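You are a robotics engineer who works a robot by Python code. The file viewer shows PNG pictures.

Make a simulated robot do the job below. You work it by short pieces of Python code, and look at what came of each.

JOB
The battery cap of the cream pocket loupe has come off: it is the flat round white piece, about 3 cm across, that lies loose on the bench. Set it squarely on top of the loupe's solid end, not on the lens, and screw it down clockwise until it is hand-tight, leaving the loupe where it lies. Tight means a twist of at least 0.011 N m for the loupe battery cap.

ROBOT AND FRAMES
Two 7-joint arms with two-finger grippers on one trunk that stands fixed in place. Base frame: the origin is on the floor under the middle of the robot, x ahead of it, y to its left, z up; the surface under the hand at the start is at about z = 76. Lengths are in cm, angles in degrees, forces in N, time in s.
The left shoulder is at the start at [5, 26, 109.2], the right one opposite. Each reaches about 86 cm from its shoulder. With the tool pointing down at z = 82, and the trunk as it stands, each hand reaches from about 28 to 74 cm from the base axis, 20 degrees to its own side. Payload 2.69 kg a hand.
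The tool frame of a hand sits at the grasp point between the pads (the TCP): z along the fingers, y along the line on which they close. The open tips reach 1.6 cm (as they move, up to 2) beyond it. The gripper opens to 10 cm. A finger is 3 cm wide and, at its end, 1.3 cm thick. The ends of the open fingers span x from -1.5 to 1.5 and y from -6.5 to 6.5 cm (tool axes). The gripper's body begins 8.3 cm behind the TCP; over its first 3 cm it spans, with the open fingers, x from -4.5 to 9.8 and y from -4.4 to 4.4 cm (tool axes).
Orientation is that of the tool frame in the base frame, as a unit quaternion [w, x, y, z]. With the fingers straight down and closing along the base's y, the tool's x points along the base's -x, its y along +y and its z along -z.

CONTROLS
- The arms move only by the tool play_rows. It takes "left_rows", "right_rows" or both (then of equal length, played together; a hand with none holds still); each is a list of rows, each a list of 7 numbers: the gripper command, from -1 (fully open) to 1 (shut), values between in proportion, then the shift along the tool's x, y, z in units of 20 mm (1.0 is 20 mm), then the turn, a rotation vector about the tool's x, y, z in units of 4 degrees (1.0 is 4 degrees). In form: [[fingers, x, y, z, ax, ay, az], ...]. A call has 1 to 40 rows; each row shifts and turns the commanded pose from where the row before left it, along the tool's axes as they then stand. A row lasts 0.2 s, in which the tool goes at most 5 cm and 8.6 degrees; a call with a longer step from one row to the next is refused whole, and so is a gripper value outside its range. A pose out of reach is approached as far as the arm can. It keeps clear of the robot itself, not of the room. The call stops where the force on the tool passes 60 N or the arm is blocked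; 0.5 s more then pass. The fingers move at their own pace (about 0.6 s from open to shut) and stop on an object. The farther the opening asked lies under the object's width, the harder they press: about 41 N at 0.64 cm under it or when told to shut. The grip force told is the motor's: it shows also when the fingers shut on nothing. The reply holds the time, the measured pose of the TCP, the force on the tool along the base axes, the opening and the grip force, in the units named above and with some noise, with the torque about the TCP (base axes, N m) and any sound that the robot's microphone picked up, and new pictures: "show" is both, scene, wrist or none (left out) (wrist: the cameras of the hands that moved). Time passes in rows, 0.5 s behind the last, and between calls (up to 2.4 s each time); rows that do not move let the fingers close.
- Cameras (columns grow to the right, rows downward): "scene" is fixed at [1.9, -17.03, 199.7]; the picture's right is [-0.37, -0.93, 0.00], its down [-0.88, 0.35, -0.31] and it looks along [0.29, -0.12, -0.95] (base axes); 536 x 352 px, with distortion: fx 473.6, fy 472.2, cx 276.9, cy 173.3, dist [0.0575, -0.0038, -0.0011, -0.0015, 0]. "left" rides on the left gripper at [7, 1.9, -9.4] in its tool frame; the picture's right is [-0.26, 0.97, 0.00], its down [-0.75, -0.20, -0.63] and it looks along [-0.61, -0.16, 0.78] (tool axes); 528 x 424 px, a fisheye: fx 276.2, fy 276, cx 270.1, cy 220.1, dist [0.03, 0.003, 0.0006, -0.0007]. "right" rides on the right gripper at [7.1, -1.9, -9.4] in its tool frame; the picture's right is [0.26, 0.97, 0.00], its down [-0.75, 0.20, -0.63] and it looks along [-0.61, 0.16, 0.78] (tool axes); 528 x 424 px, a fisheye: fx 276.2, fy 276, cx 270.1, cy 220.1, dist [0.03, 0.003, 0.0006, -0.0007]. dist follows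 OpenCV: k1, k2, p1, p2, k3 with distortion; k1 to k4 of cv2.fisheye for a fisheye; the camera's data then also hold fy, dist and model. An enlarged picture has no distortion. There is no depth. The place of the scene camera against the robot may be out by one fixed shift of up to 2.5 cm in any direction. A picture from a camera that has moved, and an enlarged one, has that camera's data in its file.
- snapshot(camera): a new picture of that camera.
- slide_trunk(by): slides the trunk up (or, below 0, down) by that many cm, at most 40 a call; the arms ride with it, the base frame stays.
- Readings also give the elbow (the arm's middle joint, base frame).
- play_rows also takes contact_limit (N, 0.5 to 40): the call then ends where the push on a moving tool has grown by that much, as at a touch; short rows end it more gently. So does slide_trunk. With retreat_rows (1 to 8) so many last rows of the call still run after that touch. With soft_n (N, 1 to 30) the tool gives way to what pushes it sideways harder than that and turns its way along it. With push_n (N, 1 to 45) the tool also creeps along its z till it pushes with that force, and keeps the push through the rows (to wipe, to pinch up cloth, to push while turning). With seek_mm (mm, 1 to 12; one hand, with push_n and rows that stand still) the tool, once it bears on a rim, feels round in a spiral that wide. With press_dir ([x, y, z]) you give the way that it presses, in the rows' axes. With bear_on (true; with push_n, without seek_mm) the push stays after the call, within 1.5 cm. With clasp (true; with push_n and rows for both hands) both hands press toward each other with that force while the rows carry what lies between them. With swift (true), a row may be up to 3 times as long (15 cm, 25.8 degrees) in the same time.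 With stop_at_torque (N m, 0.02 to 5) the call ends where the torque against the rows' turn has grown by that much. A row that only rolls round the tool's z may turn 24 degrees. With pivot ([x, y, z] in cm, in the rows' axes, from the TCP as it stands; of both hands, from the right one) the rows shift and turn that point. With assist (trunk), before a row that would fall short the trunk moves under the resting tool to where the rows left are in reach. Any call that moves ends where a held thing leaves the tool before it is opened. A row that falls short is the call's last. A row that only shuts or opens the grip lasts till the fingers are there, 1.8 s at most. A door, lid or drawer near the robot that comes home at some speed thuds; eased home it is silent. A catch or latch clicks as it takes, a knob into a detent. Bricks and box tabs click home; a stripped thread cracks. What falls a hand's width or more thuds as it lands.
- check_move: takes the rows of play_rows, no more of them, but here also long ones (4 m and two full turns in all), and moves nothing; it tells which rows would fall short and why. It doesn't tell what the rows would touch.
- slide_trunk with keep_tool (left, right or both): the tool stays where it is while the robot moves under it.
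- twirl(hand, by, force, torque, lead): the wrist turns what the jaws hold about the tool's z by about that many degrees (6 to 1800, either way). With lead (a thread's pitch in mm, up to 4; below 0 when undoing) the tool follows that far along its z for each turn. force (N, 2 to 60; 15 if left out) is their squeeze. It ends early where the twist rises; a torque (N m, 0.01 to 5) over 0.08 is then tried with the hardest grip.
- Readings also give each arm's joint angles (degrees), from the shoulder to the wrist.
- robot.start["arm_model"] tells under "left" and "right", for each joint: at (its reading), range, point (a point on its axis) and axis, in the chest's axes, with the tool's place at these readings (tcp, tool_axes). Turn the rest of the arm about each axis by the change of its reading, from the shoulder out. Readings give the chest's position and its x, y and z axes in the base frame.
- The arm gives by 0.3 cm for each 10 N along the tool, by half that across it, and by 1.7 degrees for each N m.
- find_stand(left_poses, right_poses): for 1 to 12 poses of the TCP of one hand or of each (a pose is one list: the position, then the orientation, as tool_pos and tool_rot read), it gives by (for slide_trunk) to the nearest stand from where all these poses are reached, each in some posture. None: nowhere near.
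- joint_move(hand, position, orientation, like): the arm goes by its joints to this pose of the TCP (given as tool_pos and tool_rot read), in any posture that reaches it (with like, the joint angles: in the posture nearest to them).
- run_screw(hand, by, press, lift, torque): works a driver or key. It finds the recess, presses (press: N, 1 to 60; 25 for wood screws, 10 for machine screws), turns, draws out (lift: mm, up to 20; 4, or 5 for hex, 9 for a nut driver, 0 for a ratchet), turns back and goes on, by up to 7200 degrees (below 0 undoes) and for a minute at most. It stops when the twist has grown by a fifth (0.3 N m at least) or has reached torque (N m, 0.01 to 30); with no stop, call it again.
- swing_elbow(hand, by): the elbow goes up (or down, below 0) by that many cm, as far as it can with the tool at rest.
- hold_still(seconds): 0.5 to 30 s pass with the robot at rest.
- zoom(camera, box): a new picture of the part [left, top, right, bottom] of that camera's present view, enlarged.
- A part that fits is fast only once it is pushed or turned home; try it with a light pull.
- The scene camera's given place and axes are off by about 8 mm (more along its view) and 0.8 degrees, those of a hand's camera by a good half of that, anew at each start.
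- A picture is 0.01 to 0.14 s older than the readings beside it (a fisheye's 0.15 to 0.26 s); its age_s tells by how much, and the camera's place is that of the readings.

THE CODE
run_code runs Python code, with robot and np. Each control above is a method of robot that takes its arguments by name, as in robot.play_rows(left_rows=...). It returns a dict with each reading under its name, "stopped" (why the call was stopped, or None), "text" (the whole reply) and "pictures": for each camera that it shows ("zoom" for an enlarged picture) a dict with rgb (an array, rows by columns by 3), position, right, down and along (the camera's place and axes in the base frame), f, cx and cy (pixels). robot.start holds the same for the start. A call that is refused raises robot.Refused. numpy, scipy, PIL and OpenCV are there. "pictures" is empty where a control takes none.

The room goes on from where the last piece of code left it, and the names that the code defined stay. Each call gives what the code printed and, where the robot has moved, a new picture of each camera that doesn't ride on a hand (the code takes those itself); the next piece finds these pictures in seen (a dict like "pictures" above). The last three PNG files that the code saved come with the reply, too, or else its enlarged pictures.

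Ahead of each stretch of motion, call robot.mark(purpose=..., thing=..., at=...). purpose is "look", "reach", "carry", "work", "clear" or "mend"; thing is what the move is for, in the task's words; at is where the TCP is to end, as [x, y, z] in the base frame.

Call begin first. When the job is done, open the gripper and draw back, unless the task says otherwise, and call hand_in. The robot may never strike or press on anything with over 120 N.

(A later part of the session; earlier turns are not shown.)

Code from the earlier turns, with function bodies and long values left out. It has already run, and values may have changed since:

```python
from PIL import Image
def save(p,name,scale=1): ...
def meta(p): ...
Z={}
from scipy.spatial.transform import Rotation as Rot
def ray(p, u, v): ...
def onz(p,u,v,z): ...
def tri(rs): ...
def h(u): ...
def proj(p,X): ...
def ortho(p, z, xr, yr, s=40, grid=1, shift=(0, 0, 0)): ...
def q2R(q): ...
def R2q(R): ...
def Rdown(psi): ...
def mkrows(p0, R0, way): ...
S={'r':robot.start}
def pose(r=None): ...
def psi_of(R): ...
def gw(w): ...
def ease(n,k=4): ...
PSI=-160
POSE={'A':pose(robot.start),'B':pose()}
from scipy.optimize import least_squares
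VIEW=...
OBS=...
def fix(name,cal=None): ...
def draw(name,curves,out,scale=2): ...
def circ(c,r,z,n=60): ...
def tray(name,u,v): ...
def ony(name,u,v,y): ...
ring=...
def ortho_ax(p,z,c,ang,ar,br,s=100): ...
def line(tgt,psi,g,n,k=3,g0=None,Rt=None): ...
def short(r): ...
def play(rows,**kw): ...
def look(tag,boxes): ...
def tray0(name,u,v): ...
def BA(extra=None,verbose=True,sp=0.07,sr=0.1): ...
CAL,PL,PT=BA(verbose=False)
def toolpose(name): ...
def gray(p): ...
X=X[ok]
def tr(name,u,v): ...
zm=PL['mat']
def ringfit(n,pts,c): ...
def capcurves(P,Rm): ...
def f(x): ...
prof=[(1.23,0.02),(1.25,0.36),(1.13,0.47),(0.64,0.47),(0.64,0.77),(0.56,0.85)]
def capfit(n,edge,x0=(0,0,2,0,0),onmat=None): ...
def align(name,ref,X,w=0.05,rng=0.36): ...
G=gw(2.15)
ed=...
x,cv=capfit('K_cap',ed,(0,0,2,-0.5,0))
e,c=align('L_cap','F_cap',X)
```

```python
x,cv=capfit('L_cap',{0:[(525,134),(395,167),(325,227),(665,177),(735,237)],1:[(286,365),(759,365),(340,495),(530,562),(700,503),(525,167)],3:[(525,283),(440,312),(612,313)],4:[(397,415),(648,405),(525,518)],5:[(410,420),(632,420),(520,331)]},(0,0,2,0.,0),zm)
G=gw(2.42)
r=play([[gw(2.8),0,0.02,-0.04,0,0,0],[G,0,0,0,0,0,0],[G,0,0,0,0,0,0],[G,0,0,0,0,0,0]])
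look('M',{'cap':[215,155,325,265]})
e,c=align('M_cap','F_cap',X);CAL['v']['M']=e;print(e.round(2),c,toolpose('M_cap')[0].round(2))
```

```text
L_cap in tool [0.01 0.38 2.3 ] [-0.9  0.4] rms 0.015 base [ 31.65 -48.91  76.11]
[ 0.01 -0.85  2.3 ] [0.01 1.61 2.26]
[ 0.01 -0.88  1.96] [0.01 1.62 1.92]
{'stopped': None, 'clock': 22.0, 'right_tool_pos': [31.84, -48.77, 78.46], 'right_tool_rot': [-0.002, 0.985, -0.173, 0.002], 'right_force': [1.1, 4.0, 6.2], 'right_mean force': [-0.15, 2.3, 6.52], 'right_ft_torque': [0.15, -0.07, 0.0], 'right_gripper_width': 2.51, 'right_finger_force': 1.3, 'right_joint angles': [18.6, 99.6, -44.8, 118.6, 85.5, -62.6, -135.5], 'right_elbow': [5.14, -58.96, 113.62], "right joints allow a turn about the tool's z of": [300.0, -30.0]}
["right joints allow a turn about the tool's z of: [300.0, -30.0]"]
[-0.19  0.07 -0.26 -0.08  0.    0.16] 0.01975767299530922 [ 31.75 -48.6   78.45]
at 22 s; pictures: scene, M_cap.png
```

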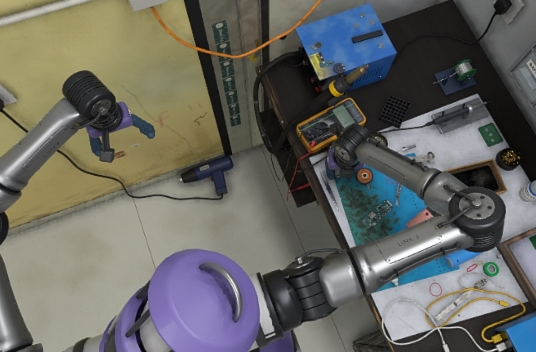

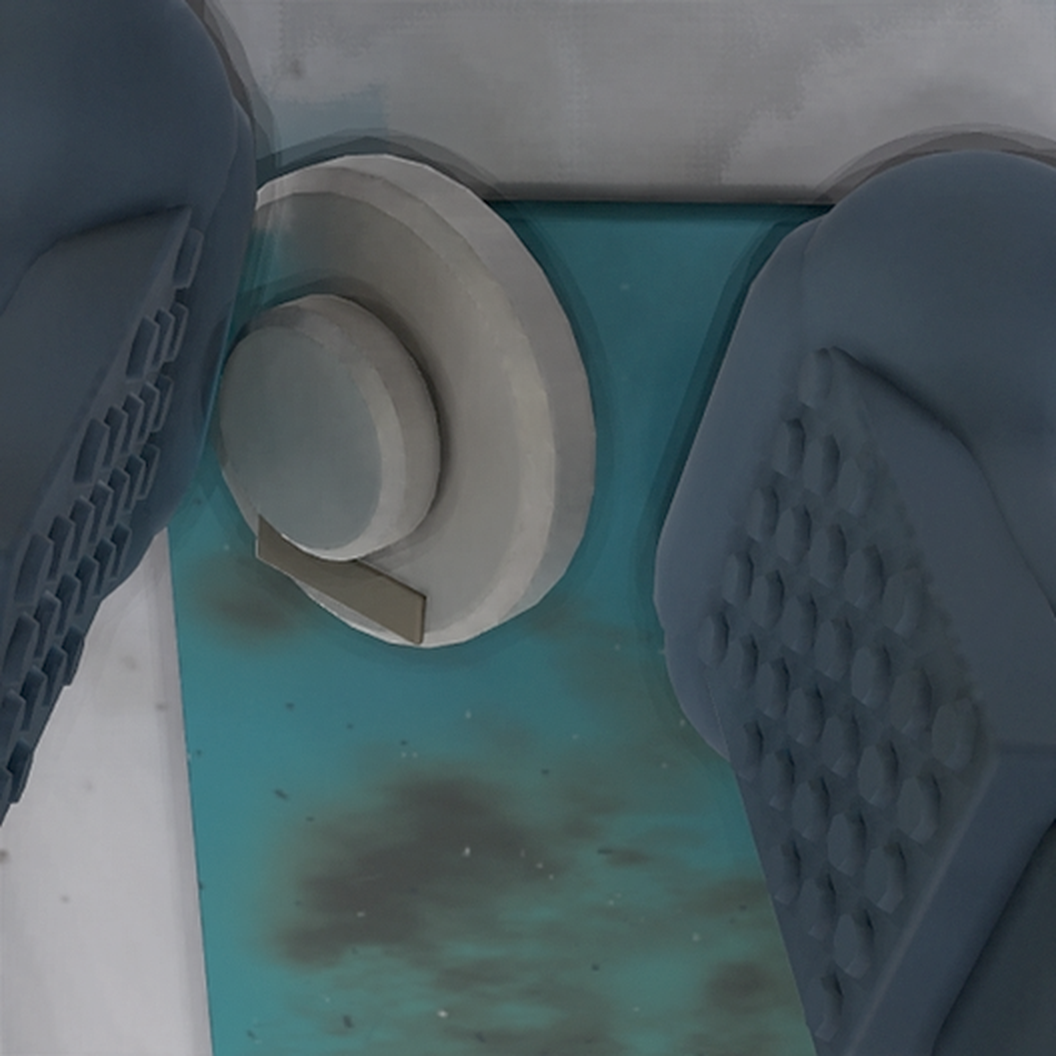

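```python
for name,box in [('M_big',[226,165,290,229])]:
    Z[name]=robot.zoom(camera='right',box=box)['pictures']['zoom'];VIEW[name]='M'
    im=np.asarray(Z[name]['rgb']).astype(float)/255
    Image.fromarray((np.clip(im*1.6,0,1)**0.8*255).astype(np.uint8)).resize((1056,1056),Image.LANCZOS).save(name+'.png')
ed={0:[(380,155),(470,190),(555,295),(596,440),(570,560),(530,610)],1:[(330,167),(410,205),(500,300),(555,470),(520,595),(420,647),(260,195)],2:[(310,193),(400,240),(480,335),(523,480)],3:[(325,294),(400,335),(440,440)],4:[(340,561),(403,460),(355,350),(290,308)],5:[(221,420),(285,328),(350,380),(380,475),(320,548)]}
x,cv=capfit('M_cap',ed,(0,-0.5,1.6,-0.7,0))
print('lowest above mat',(cv[0][:,2].min()-zm).round(2),cv[0][cv[0][:,2].argmin()].round(2))
draw('M_cap',cv,'d2.png')
print('mat in tool z',toolpose('M_cap')[0][2]-zm)
for q in [(250,230),(200,450)]:
    o,d=tr('M_cap',*q);print([(o+d*(zz-o[2])/d[2]).round(2) for zz in (1.5,2.0)])
for q in [(190,207),(835,348)]:
    o,d=tr('M_cap',*q);print((o+d*(1.0-o[0])/d[0]).round(2))
p,R=toolpose('M_cap')
for k in cv:
    t=(R.T@(k-p).T).T;print(t[t[:,1].argmin()].round(2))
ed={0:[(255,495),(300,335),(400,225),(530,170),(620,195)],1:[(312,400),(400,275),(560,201),(350,612)],2:[(322,500),(420,305),(580,228)],4:[(440,480),(500,385),(590,345),(500,567)],5:[(462,500),(520,400),(600,370)],3:[(408,480),(450,385),(560,322)]}
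x,cv=capfit('G_cap',ed,(0,0,1.6,0.6,0))
print('lowest above mat',(cv[0][:,2].min()-zm).round(2));p,R=toolpose('G_cap')
for k in cv:
    t=(R.T@(k-p).T).T;print(t[t[:,1].argmax()].round(2))
```

```text
M_cap in tool [-0.06 -0.17  1.66] [-43.8   1.5] rms 0.018 base [ 31.76 -48.42  76.79]
[-0.05 -1.08  2.5 ] [-0.07  0.7   0.79]
[-0.05 -1.33  2.27] [-0.08  0.48  0.53]
lowest above mat -0.13 [ 32.08 -47.58  75.96]
mat in tool z 2.3697047778049978
[array([ 0.77, -1.2 ,  1.5 ]), array([ 0.47, -1.18,  2.  ])]
[array([-0.57, -1.2 ,  1.5 ]), array([-0.93, -1.18,  2.  ])]
[ 1.   -1.51  1.19]
[1.   1.68 1.23]
[-0.05 -1.08  2.5 ]
[-0.05 -1.33  2.27]
[-0.06 -1.32  2.1 ]
[-0.06 -0.96  1.76]
[-0.07 -1.17  1.55]
[-0.07 -1.17  1.43]
G_cap in tool [-0.02  0.06  1.79] [33.3 -6.1] rms 0.024 base [ 31.49 -48.93  76.68]
[ 0.01 -0.96  1.1 ] [-0.06  1.1   2.44]
[ 0.05 -0.79  0.8 ] [-0.03  1.3   2.17]
lowest above mat -0.06
[-0.06  1.1   2.44]
[-0.03  1.3   2.17]
[-0.01  1.26  2.02]
[0.   0.85 1.75]
[0.03 1.02 1.5 ]
[0.04 0.99 1.39]
at 22 s; pictures: M_big.png, d2.png
```

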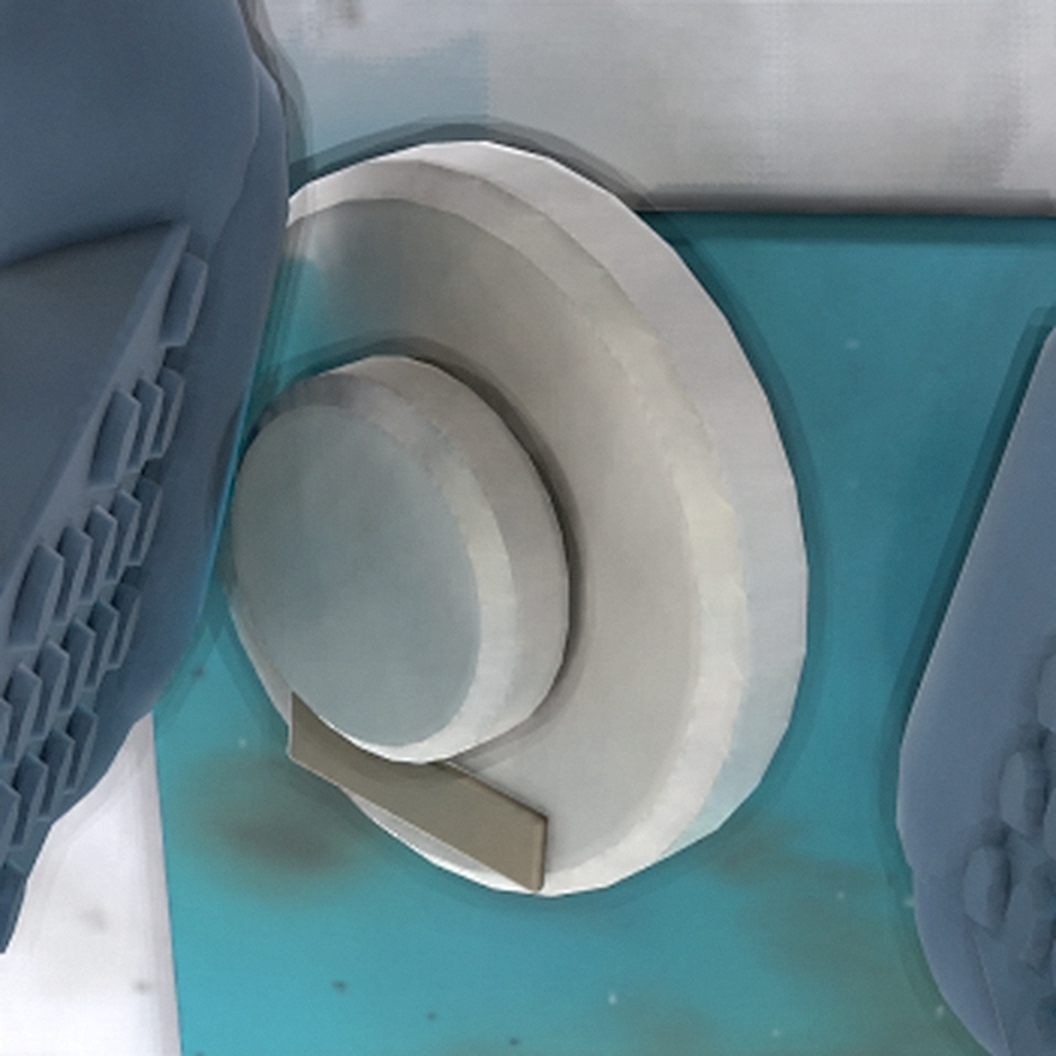

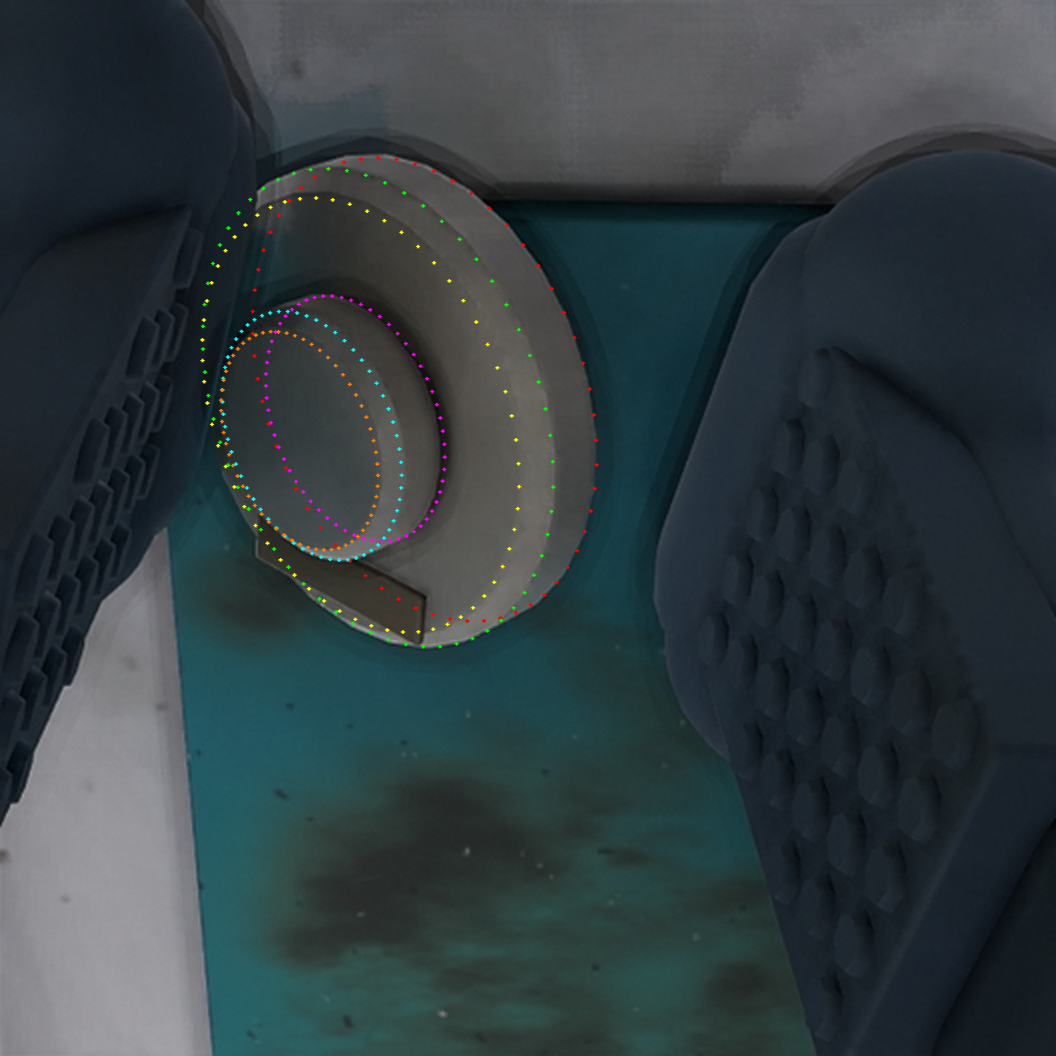

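```python
r=robot.hold_still(seconds=0.5);S['r']=r;short(r)
look('N',{'cap':[215,155,325,265]})
e,c=align('N_cap','F_cap',X);CAL['v']['N']=e;print(e.round(2),c,toolpose('N_cap')[0].round(2))
```

```text
{'stopped': None, 'clock': 22.5, 'right_tool_pos': [31.84, -48.8, 78.46], 'right_tool_rot': [-0.002, 0.985, -0.173, 0.003], 'right_force': [0.2, 3.3, 6.0], 'right_mean force': [0.88, 2.59, 5.97], 'right_ft_torque': [0.15, -0.03, 0.0], 'right_gripper_width': 2.51, 'right_finger_force': 0.7, 'right_joint angles': [18.6, 99.6, -44.9, 118.6, 85.6, -62.6, -135.6], 'right_elbow': [5.14, -58.96, 113.62]}
[]
[-0.19  0.08 -0.27 -0.05 -0.01  0.16] 0.020299989500015898 [ 31.74 -48.62  78.44]
at 23 s; pictures: scene, N_cap.png
```

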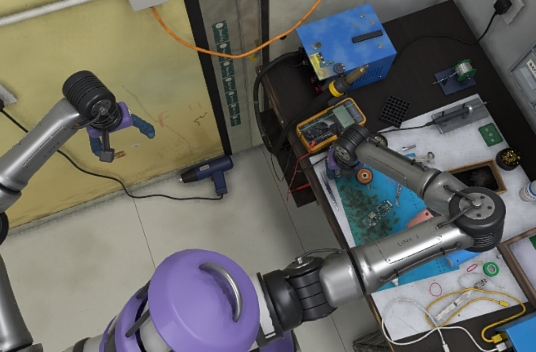

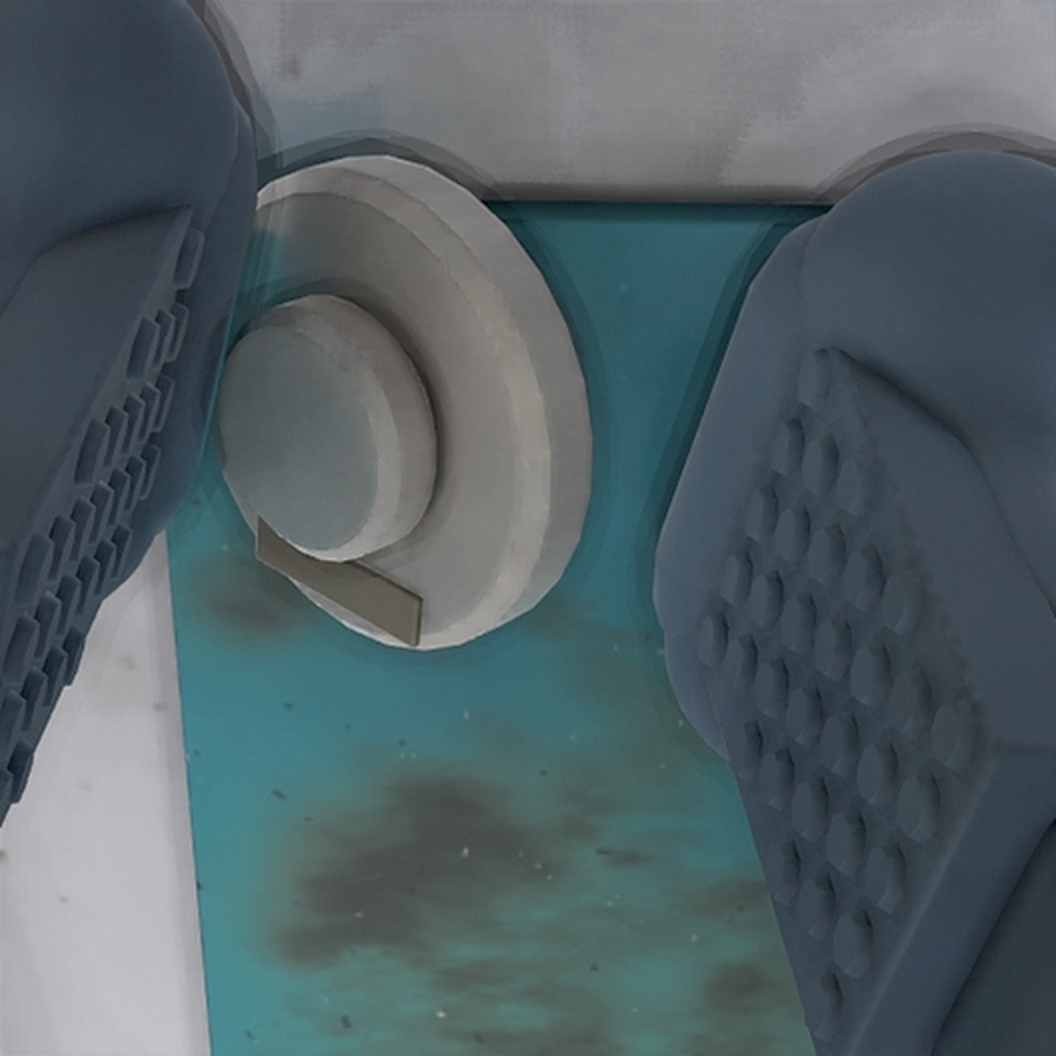

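```python
G=gw(1.3)
r=play([[gw(2.05),0,-0.03,0,0,0,0],[gw(1.68),0,-0.09,0.01,0,0,0],[G,0,-0.09,0.02,0,0,0],[G,0,-0.05,0,0,0,0],[G,0,0,0,0,0,0],[G,0,0,0,0,0,0]])
look('O',{'cap':[215,155,325,265]})
e,c=align('O_cap','F_cap',X);CAL['v']['O']=e;print(e.round(2),c,toolpose('O_cap')[0].round(2))
```

```text
{'stopped': None, 'clock': 24.1, 'right_tool_pos': [31.87, -48.42, 78.4], 'right_tool_rot': [0.0, 0.985, -0.172, 0.001], 'right_force': [-0.3, 0.6, 3.4], 'right_mean force': [0.34, 1.19, 3.13], 'right_ft_torque': [0.02, 0.04, -0.01], 'right_gripper_width': 1.29, 'right_finger_force': 0.5, 'right_joint angles': [18.5, 98.7, -44.5, 118.6, 84.8, -63.4, -134.9], 'right_elbow': [5.18, -58.82, 113.23], "right joints allow a turn about the tool's z of": [300.0, -30.0]}
["right joints allow a turn about the tool's z of: [300.0, -30.0]"]
[-0.07  0.09 -0.06 -0.21 -0.01  0.2 ] 0.08054874333502793 [ 31.92 -48.28  78.32]
at 24 s; pictures: scene, O_cap.png
```

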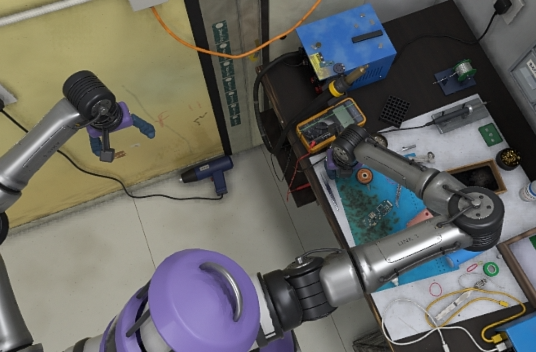

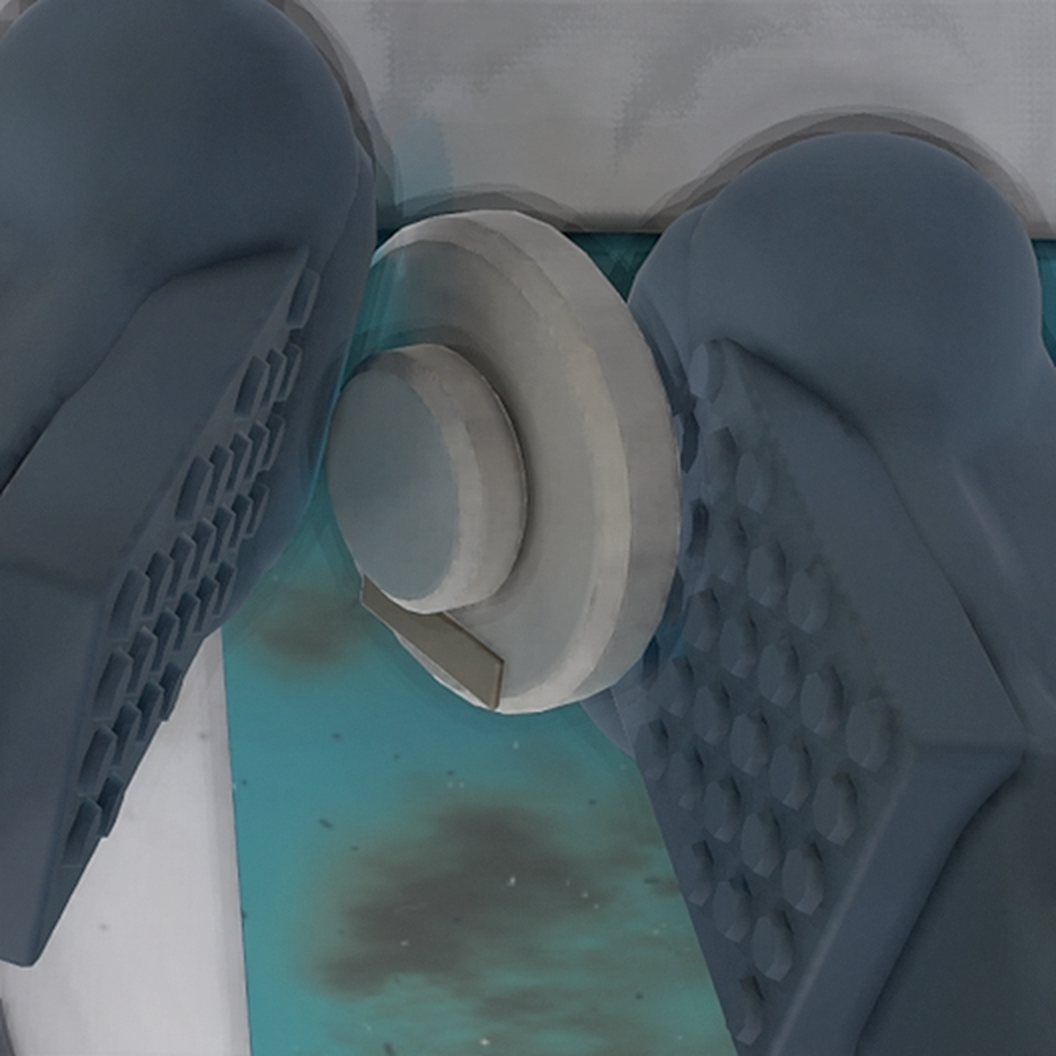

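```python
CAL['v']['O']=np.array([-0.07,0.05,-0.05,0,0,0.])
ed={0:[(500,210),(580,245),(640,330),(681,480),(660,625),(620,680)],1:[(450,217),(520,252),(590,350),(630,500),(590,675),(510,713),(390,240)],2:[(425,243),(500,275),(565,370),(598,520)],3:[(430,344),(495,390),(526,490)],4:[(420,614),(483,500),(450,390),(390,355)],5:[(329,450),(380,366),(430,410),(457,510),(410,597)]}
x,cv=capfit('O_cap',ed,(0,0,1.4,-0.9,0))
print('lowest above mat',(cv[0][:,2].min()-zm).round(2),(cv[1][:,2].min()-zm).round(2))
draw('O_cap',cv,'d2.png')
p,R=toolpose('O_cap');print('mat in tool z',p[2]-zm)
for k in cv:
    t=(R.T@(k-p).T).T;print(t[t[:,1].argmin()].round(2))
for q in [(370,260),(315,480)]:
    o,d=tr('O_cap',*q);print([(o+d*(zz-o[2])/d[2]).round(2) for zz in (1.5,2.0)])
for q in [(308,248),(727,338),(103,595),(908,745)]:
    o,d=tr('O_cap',*q);print((o+d*(1.0-o[0])/d[0]).round(2))
```

```text
O_cap in tool [-0.07  0.38  1.31] [-55.5   1. ] rms 0.018 base [ 31.74 -48.66  77.03]
[-0.06 -0.33  2.31] [-0.08  1.06  0.28]
[-0.06 -0.62  2.13] [-0.08  0.79  0.07]
lowest above mat -0.06 0.12
mat in tool z 2.249857574723066
[-0.06 -0.33  2.31]
[-0.06 -0.62  2.13]
[-0.06 -0.65  1.97]
[-0.07 -0.37  1.57]
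[-0.07 -0.62  1.4 ]
[-0.07 -0.64  1.29]
[array([ 0.74, -0.63,  1.5 ]), array([ 0.44, -0.59,  2.  ])]
[array([-0.62, -0.62,  1.5 ]), array([-0.98, -0.58,  2.  ])]
[ 1.   -0.97  1.05]
[1.   1.08 1.08]
[ 1.   -1.59 -1.76]
[ 1.    1.64 -1.7 ]
at 24 s; pictures: d2.png
```

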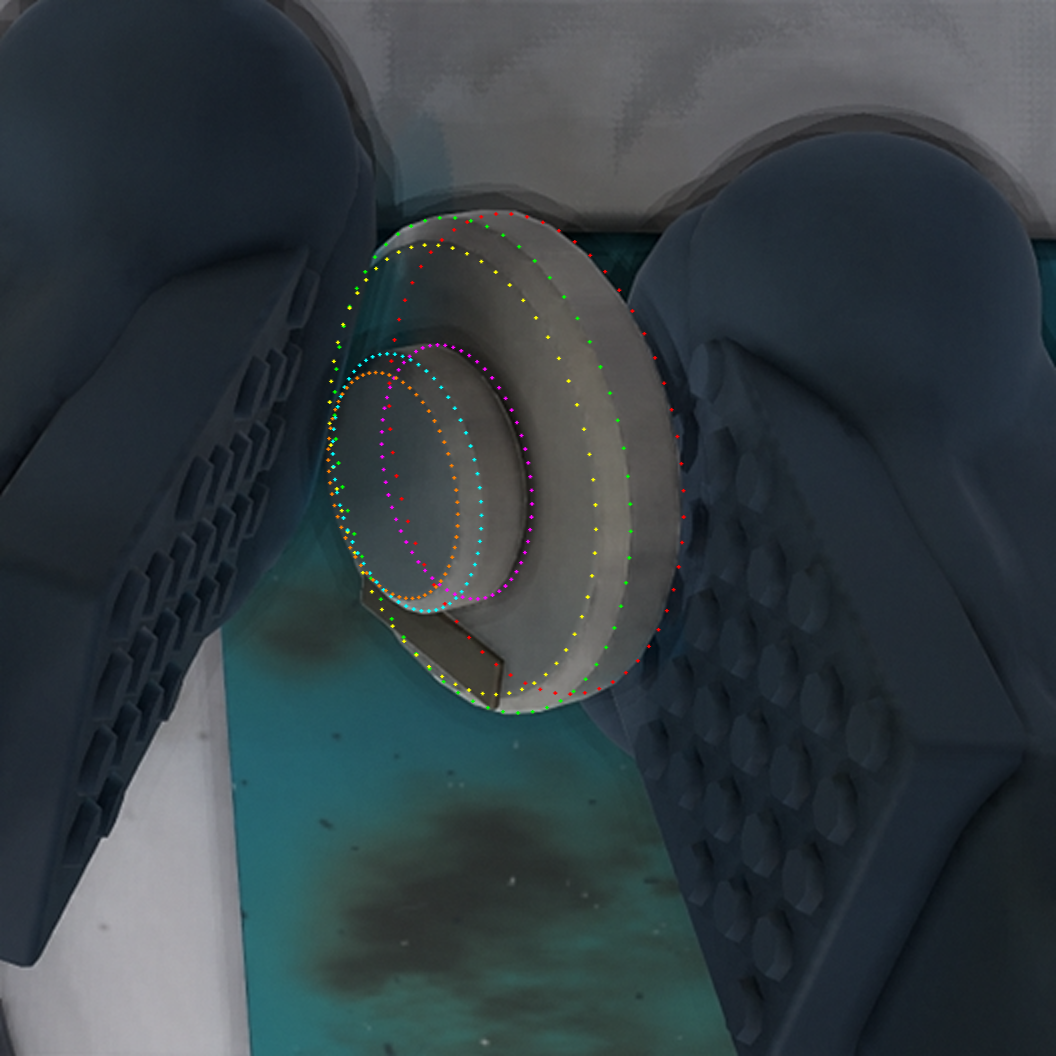

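```python
G=gw(0.3)
r=play([[gw(0.95),0,-0.04,0.01,0,0,0],[gw(0.62),0,-0.08,0.01,0,0,0],[G,0,-0.06,0.01,0,0,0],[G,0,0,0,0,0,0],[G,0,0,0,0,0,0],[G,0,0,0,0,0,0]])
look('P',{'cap':[215,155,325,265]})
print(toolpose('P_cap')[0].round(2))
```

```text
{'stopped': None, 'clock': 25.7, 'right_tool_pos': [31.96, -48.33, 78.19], 'right_tool_rot': [0.001, 0.985, -0.172, 0.002], 'right_force': [-1.8, -2.9, 4.3], 'right_mean force': [-1.95, -2.68, 5.38], 'right_ft_torque': [-0.01, 0.05, 0.02], 'right_gripper_width': 0.87, 'right_finger_force': 31.9, 'right_joint angles': [18.5, 98.3, -44.3, 118.8, 84.3, -63.8, -134.4], 'right_elbow': [5.42, -58.94, 112.86], "right joints allow a turn about the tool's z of": [300.0, -30.0]}
["right joints allow a turn about the tool's z of: [300.0, -30.0]"]
[ 32.01 -48.14  78.32]
at 26 s; pictures: scene, P_cap.png
```

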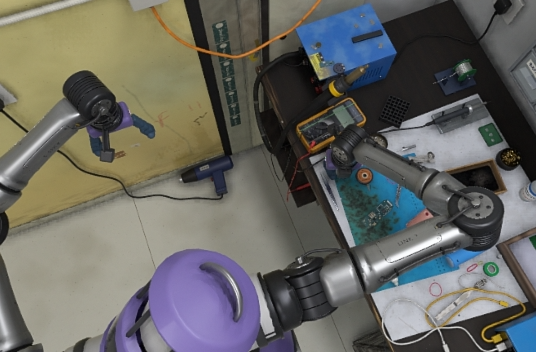

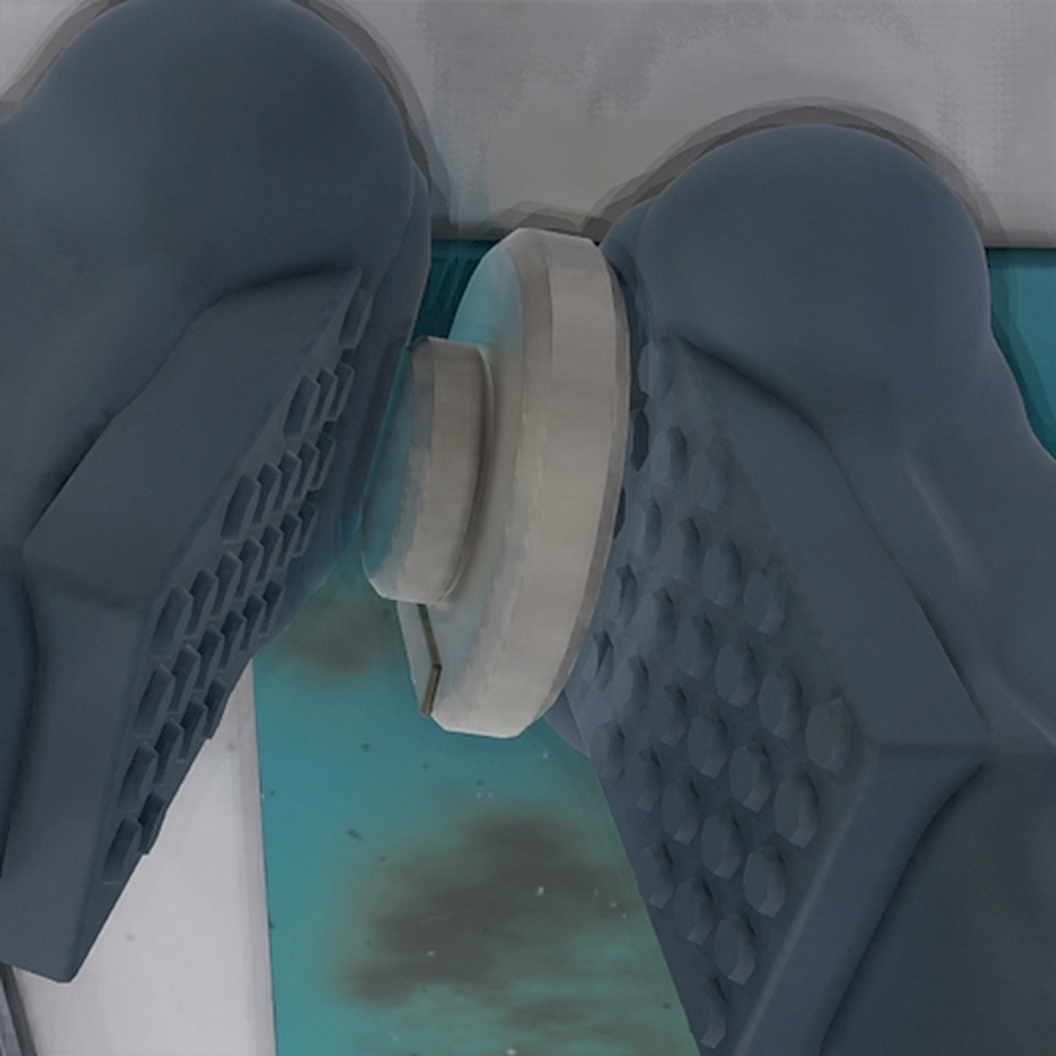

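```python
CAL['v']['P']=np.array([-0.07,0.05,-0.1,0,0,0.])
for name,box in [('P_big',[238,172,302,236])]:
    Z[name]=robot.zoom(camera='right',box=box)['pictures']['zoom'];VIEW[name]='P'
    im=np.asarray(Z[name]['rgb']).astype(float)/255
    Image.fromarray((np.clip(im*1.6,0,1)**0.8*255).astype(np.uint8)).resize((1056,1056),Image.LANCZOS).save(name+'.png')
from scipy.spatial import cKDTree
def capfit2(n,edge,x0):
    pG=fix(n);p,R=toolpose(n)
    def PR(x): return p+R@x[:3],R@Rot.from_rotvec([0,0,x[4]]).as_matrix()@Rot.from_rotvec([x[3],0,0]).as_matrix()@np.diag([1,-1,-1.])
    def f(x):
        P,Rm=PR(x);out=[]
        for i,pts in edge.items():
            c=(Rm@circ((0,0),prof[i][0],prof[i][1],1500).T).T+P
            uv=proj(pG,c);t=cKDTree(uv)
            for u,v in pts:
                q=np.array([h(u),h(v)]);_,j=t.query(q);tg=uv[(j+1)%1500]-uv[j-1];tg/=np.linalg.norm(tg)
                out.append(tg[0]*(q-uv[j])[1]-tg[1]*(q-uv[j])[0])
        return out
    s_=least_squares(f,x0,loss='soft_l1',f_scale=1.5,diff_step=1e-3);x=s_.x
    print(n,'in tool',x[:3].round(2),np.degrees(x[3:]).round(1),'rms px',np.std(s_.fun).round(2))
    return x,capcurves(*PR(x))
ed={0:[(590,237),(612,300),(616,400),(600,540),(560,670),(515,737)],1:[(540,232),(552,310),(548,430),(520,590),(480,690),(447,732)],2:[(520,270),(522,380),(495,540),(455,660),(452,335),(490,250),(400,630)],3:[(480,347),(485,450),(450,590)],4:[(443,345),(440,470),(395,597)],5:[(430,342),(430,440),(405,550),(364,540)]}
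x,cv=capfit2('P_cap',ed,(0.01,0.4,1.1,-1.45,0.01));XP=x
draw('P_cap',cv,'d2.png')
p,R=toolpose('P_cap')
for k in cv:
    t=(R.T@(k-p).T).T;print(t[t[:,2].argmax()].round(2),t[t[:,2].argmin()].round(2))
```

```text
P_cap in tool [-0.02  0.49  1.  ] [-85.9   0.3] rms px 3.98
[-0.02  0.38  2.23] [-0.02  0.56 -0.22]
[-0.02  0.04  2.22] [-0.02  0.22 -0.27]
[-0.02 -0.06  2.1 ] [-0.02  0.1  -0.16]
[-0.02 -0.03  1.61] [-0.02  0.07  0.33]
[-0.01 -0.32  1.59] [-0.01 -0.23  0.31]
[-0.01 -0.4   1.5 ] [-0.01 -0.32  0.38]
at 26 s; pictures: P_big.png, d2.png
```

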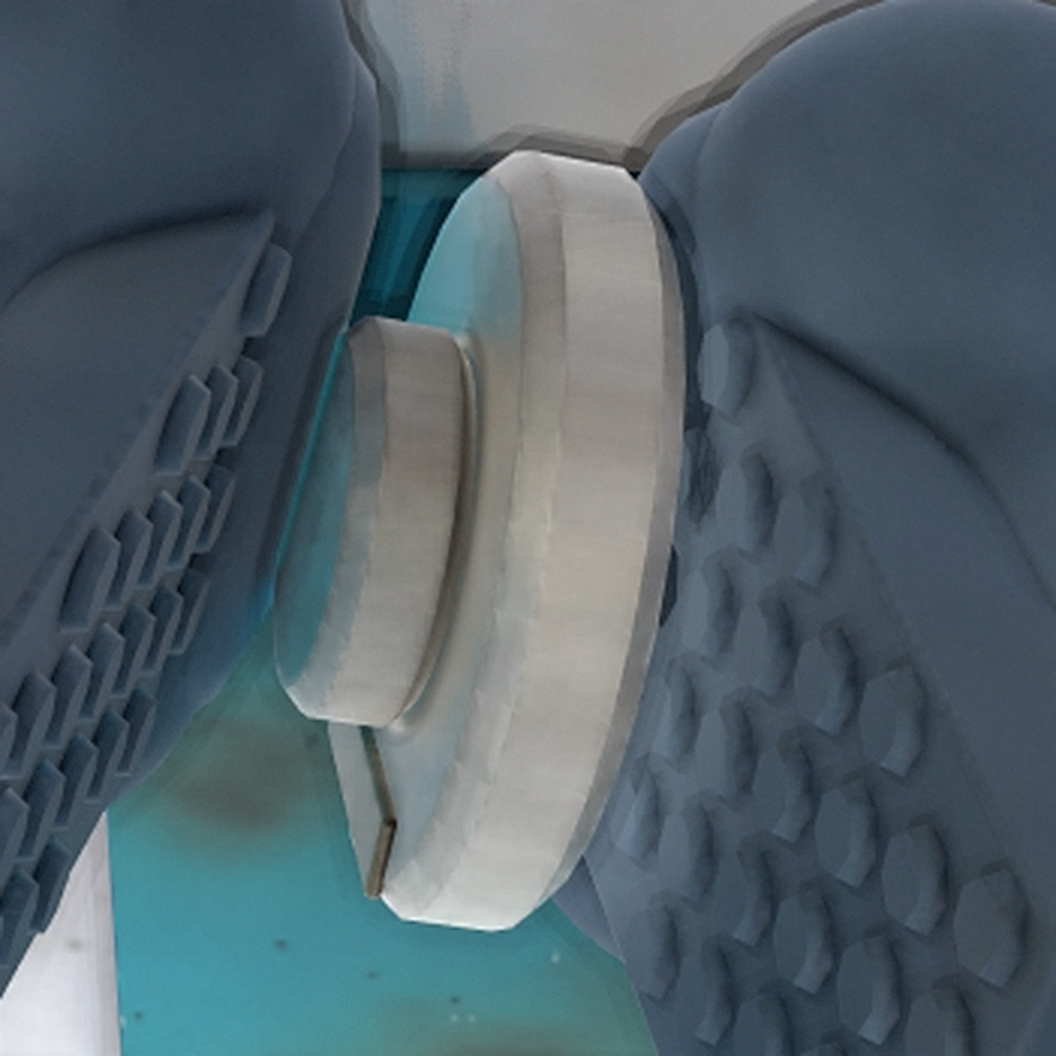

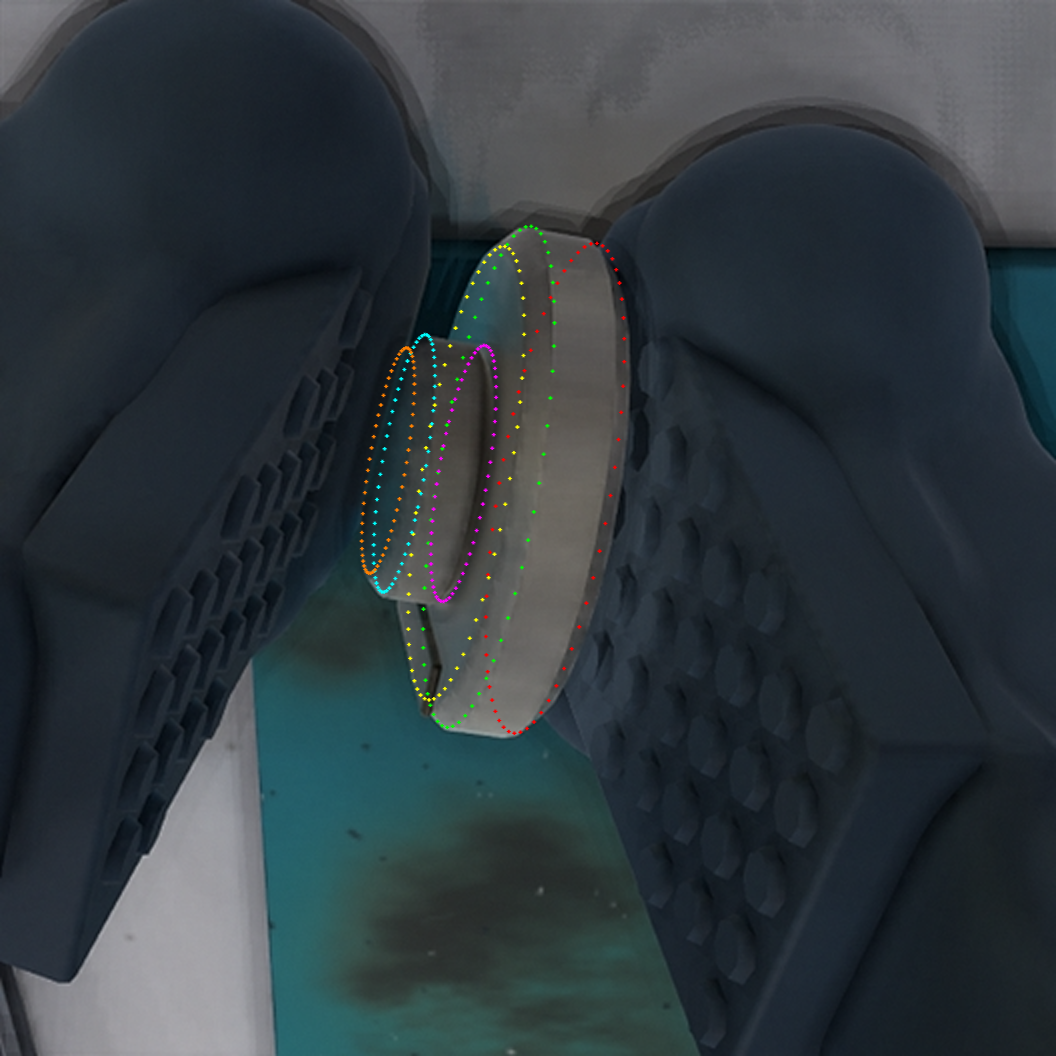

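```python
def Rroll(psi,phi): return Rdown(psi)@Rot.from_euler('x',phi,degrees=True).as_matrix()
rim=ring
def f(x):
    out=[]
    for n,pts in rim.items():
        for u,v in pts:
            P=onz(fix(n),h(u),h(v),x[2]);out.append(np.hypot(P[0]-x[0],P[1]-x[1])-x[3])
    return out
LENS=least_squares(f,[27.2,-62.6,77,1.1],loss='soft_l1',f_scale=0.05).x;print(LENS.round(2))
ax=np.array([np.cos(np.radians(23)),np.sin(np.radians(23))]);SEAT=LENS[:2]+3.2*ax+0.1*np.array([ax[1],-ax[0]]);print(SEAT)
PHI=15;Rp=Rroll(PSI,PHI);yh=Rdown(PSI)[:,1]
PIV=np.array([-0.02,0.36,2.23])
piv=np.r_[SEAT,76.72]-1.3*yh
tcp=piv-Rp@PIV+np.array([0.05,-0.15,0.03]);print(tcp)
p0,R0=pose();end=tcp+[0,0,1.3]
way=[(p0+[0,0,0.3],R0,G),(p0+[0,0,1.1],R0,G)]
w=Rot.from_matrix(R0.T@Rp).as_rotvec();T=ease(10,4)
zs=[80.2,80.7,80.95,81,81,81,80.95,80.8,80.55,end[2]]
for t,z_ in zip(T,zs):
    q=p0+(end-p0)*t;q[2]=z_;way.append((q,R0@Rot.from_rotvec(w*t).as_matrix(),G))
rows=mkrows(p0,R0,way);print(end,robot.check_move(right_rows=rows)['text'])
robot.mark(purpose='carry',thing='loupe battery cap',at=[float(v) for v in tcp.round(1)])
r=play(rows+[[G,0,0,0,0,0,0]])
look('Q',{'cap':[215,155,325,265],'wide':[170,80,370,280]})
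```

```text
[ 27.2  -62.6   76.88   1.13]
[ 30.17992485 -61.43712265]
[ 30.61487413 -60.5879593   78.99718945]
[ 30.61487413 -60.5879593   80.29718945] every row is in reach
{'stopped': None, 'clock': 30.2, 'right_tool_pos': [30.62, -60.38, 80.03], 'right_tool_rot': [-0.129, 0.976, -0.175, 0.021], 'right_force': [-0.2, -0.5, -0.6], 'right_ft_torque': [0.02, 0.02, 0.0], 'right_gripper_width': 0.87, 'right_finger_force': 31.9, 'right_joint angles': [106.2, 105.9, -116.7, 94.8, 99.8, -77.1, -172.4], 'right_elbow': [-1.86, -58.05, 106.25], "right joints allow a turn about the tool's z of": [340.0, 0.0]}
["right joints allow a turn about the tool's z of: [340.0, 0.0]"]
at 30 s; pictures: scene, Q_cap.png, Q_wide.png
```

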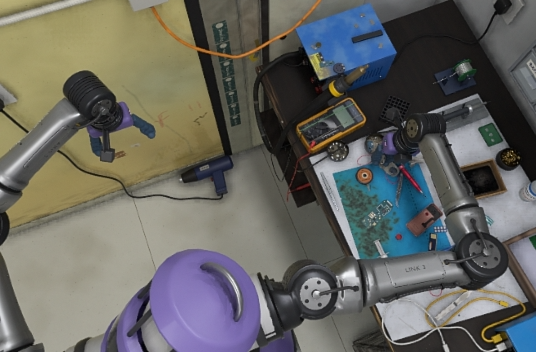

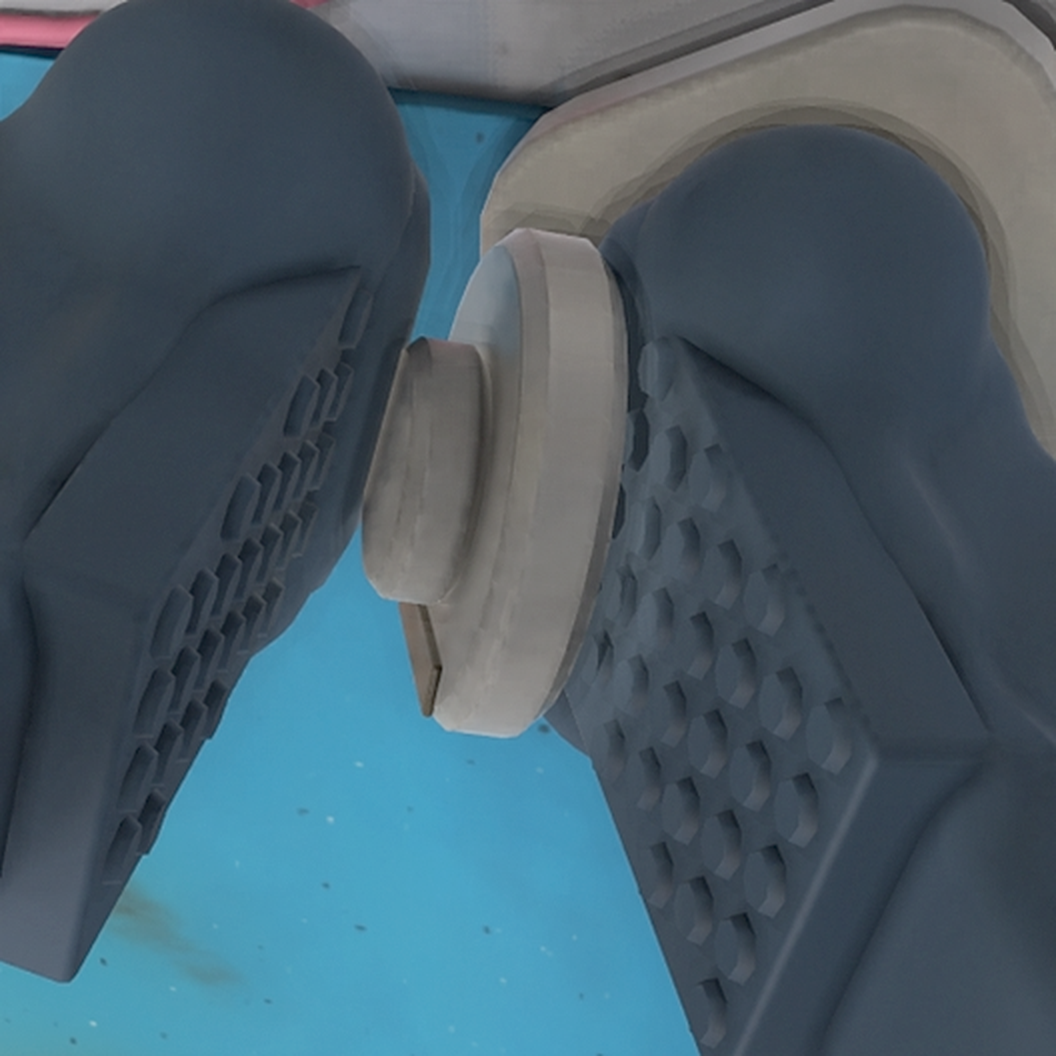

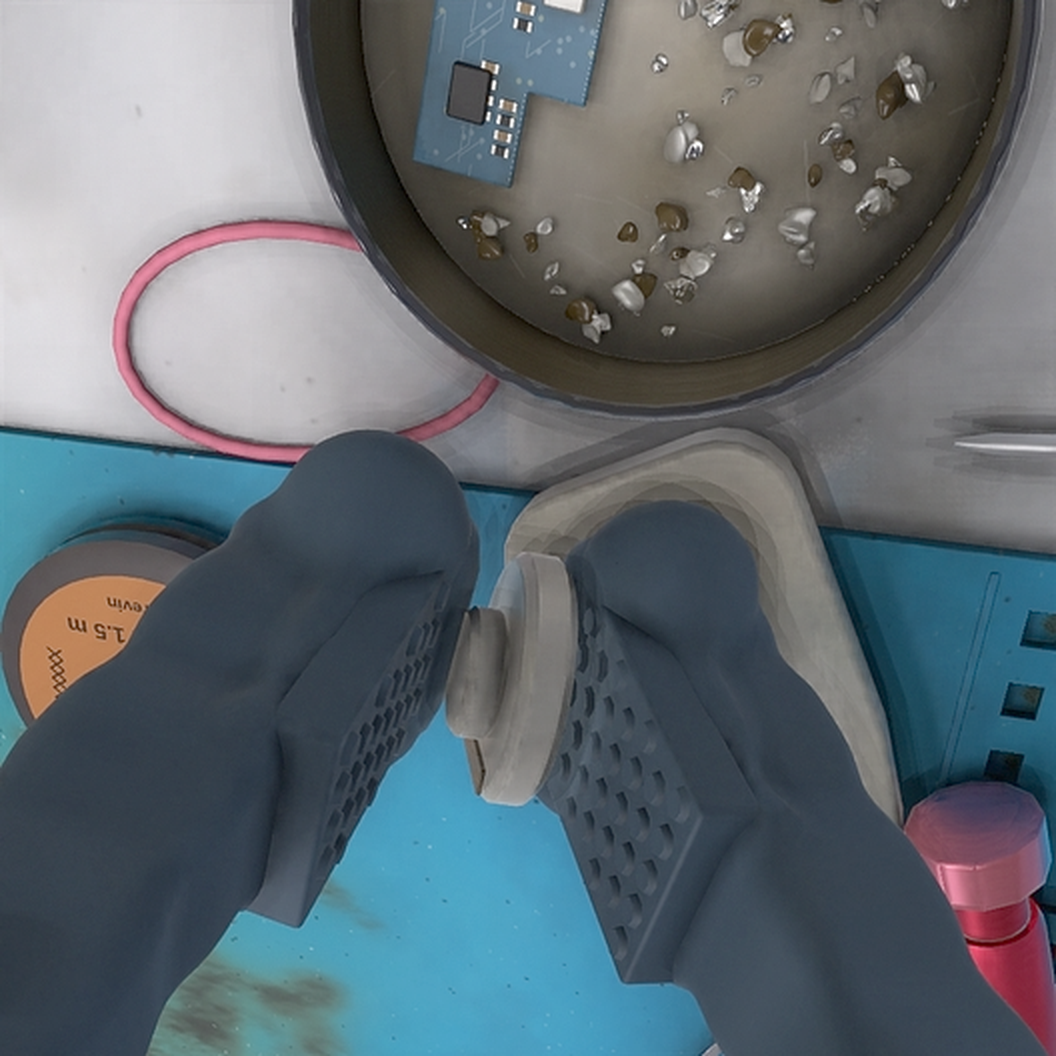

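```python
for k,uv in {'needle':(955,443),'q1':(1028,610),'q4':(1020,646),'s10':(439,361)}.items(): OBS[k][1]['Q_wide']=uv
OBS['groove']=('mat',{'z3':(629,232),'r_loupe':(308,402),'B_loupe':(806,368),'C_loupe':(689,346),'Q_wide':(994,573)})
OBS['blob']=(None,{'r_loupe':(713,947),'Q_wide':(627,232)})
OBS['pebble']=(None,{'B_loupe':(507,84),'C_loupe':(450,92),'Q_wide':(669,330)})
OBS['s11']=('sheet',{'B_loupe':(186,287),'C_loupe':(127,269),'Q_wide':(424,483)})
del OBS['s11'],OBS['blob']
keep=dict(CAL['v']);CAL0=CAL
CAL2,PL2,PT2=BA(verbose=False)
for v,e in keep.items():
    if v not in CAL2['v']: CAL2['v'][v]=e
CAL=CAL2;PL=PL2;PT=PT2;zm=PL['mat']
LENS=least_squares(f,[27.2,-62.6,77,1.1],loss='soft_l1',f_scale=0.05).x;print('lens',LENS.round(2))
zl=zm+0.62
Image.fromarray(np.hstack([ortho_ax(fix(n),zl,LENS,23,(-2,6.2),(-2.2,2.2),80) for n in ('z2','B_loupe','C_loupe','Q_wide')])).save('o4.png')
p,R=toolpose('Q_wide');print('tool',p.round(2),POSE['Q'][0],'low edge',(p+R@PIV).round(2),zl)
```

```text
m5 F_cap [-1.6 -0.6]
s10 Q_wide [  7.2 -10.3]
needle r_loupe [-0.8 -1.6]
needle Q_wide [-1.7 -1. ]
q4 r_loupe [-0.5  1.7]
cost 69.16894595268755 hand [ 0.03  0.23 -0.11 -0.5   0.24 -0.04] [0.1  0.06 0.27 0.11 0.23 0.3 ] 
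S [-0.8   0.04 -0.14 -0.6   0.3   0.67] {'mat': np.float64(76.26276652740229), 'sheet': np.float64(76.05680392029916)} [0.25 0.25]
{'A': [0.0, 0.0, -0.0, -0.03, -0.01, 0.07], 'B': [0.04, -0.0, -0.05, 0.01, -0.01, -0.1], 'C': [0.09, 0.07, 0.11, -0.01, -0.01, 0.17], 'D': [-0.04, -0.04, 0.04, -0.01, 0.03, 0.02], 'F': [-0.05, -0.02, -0.05, 0.04, -0.02, -0.01], 'Q': [-0.03, -0.0, -0.03, -0.07, 0.04, -0.13]}
lens [ 27.26 -62.57  77.05   1.12]
tool [ 30.7  -60.35  80.1 ] [ 30.62 -60.38  80.03] low edge [ 30.75 -60.12  77.85] 76.8827665274023
at 30 s; pictures: o4.png
```

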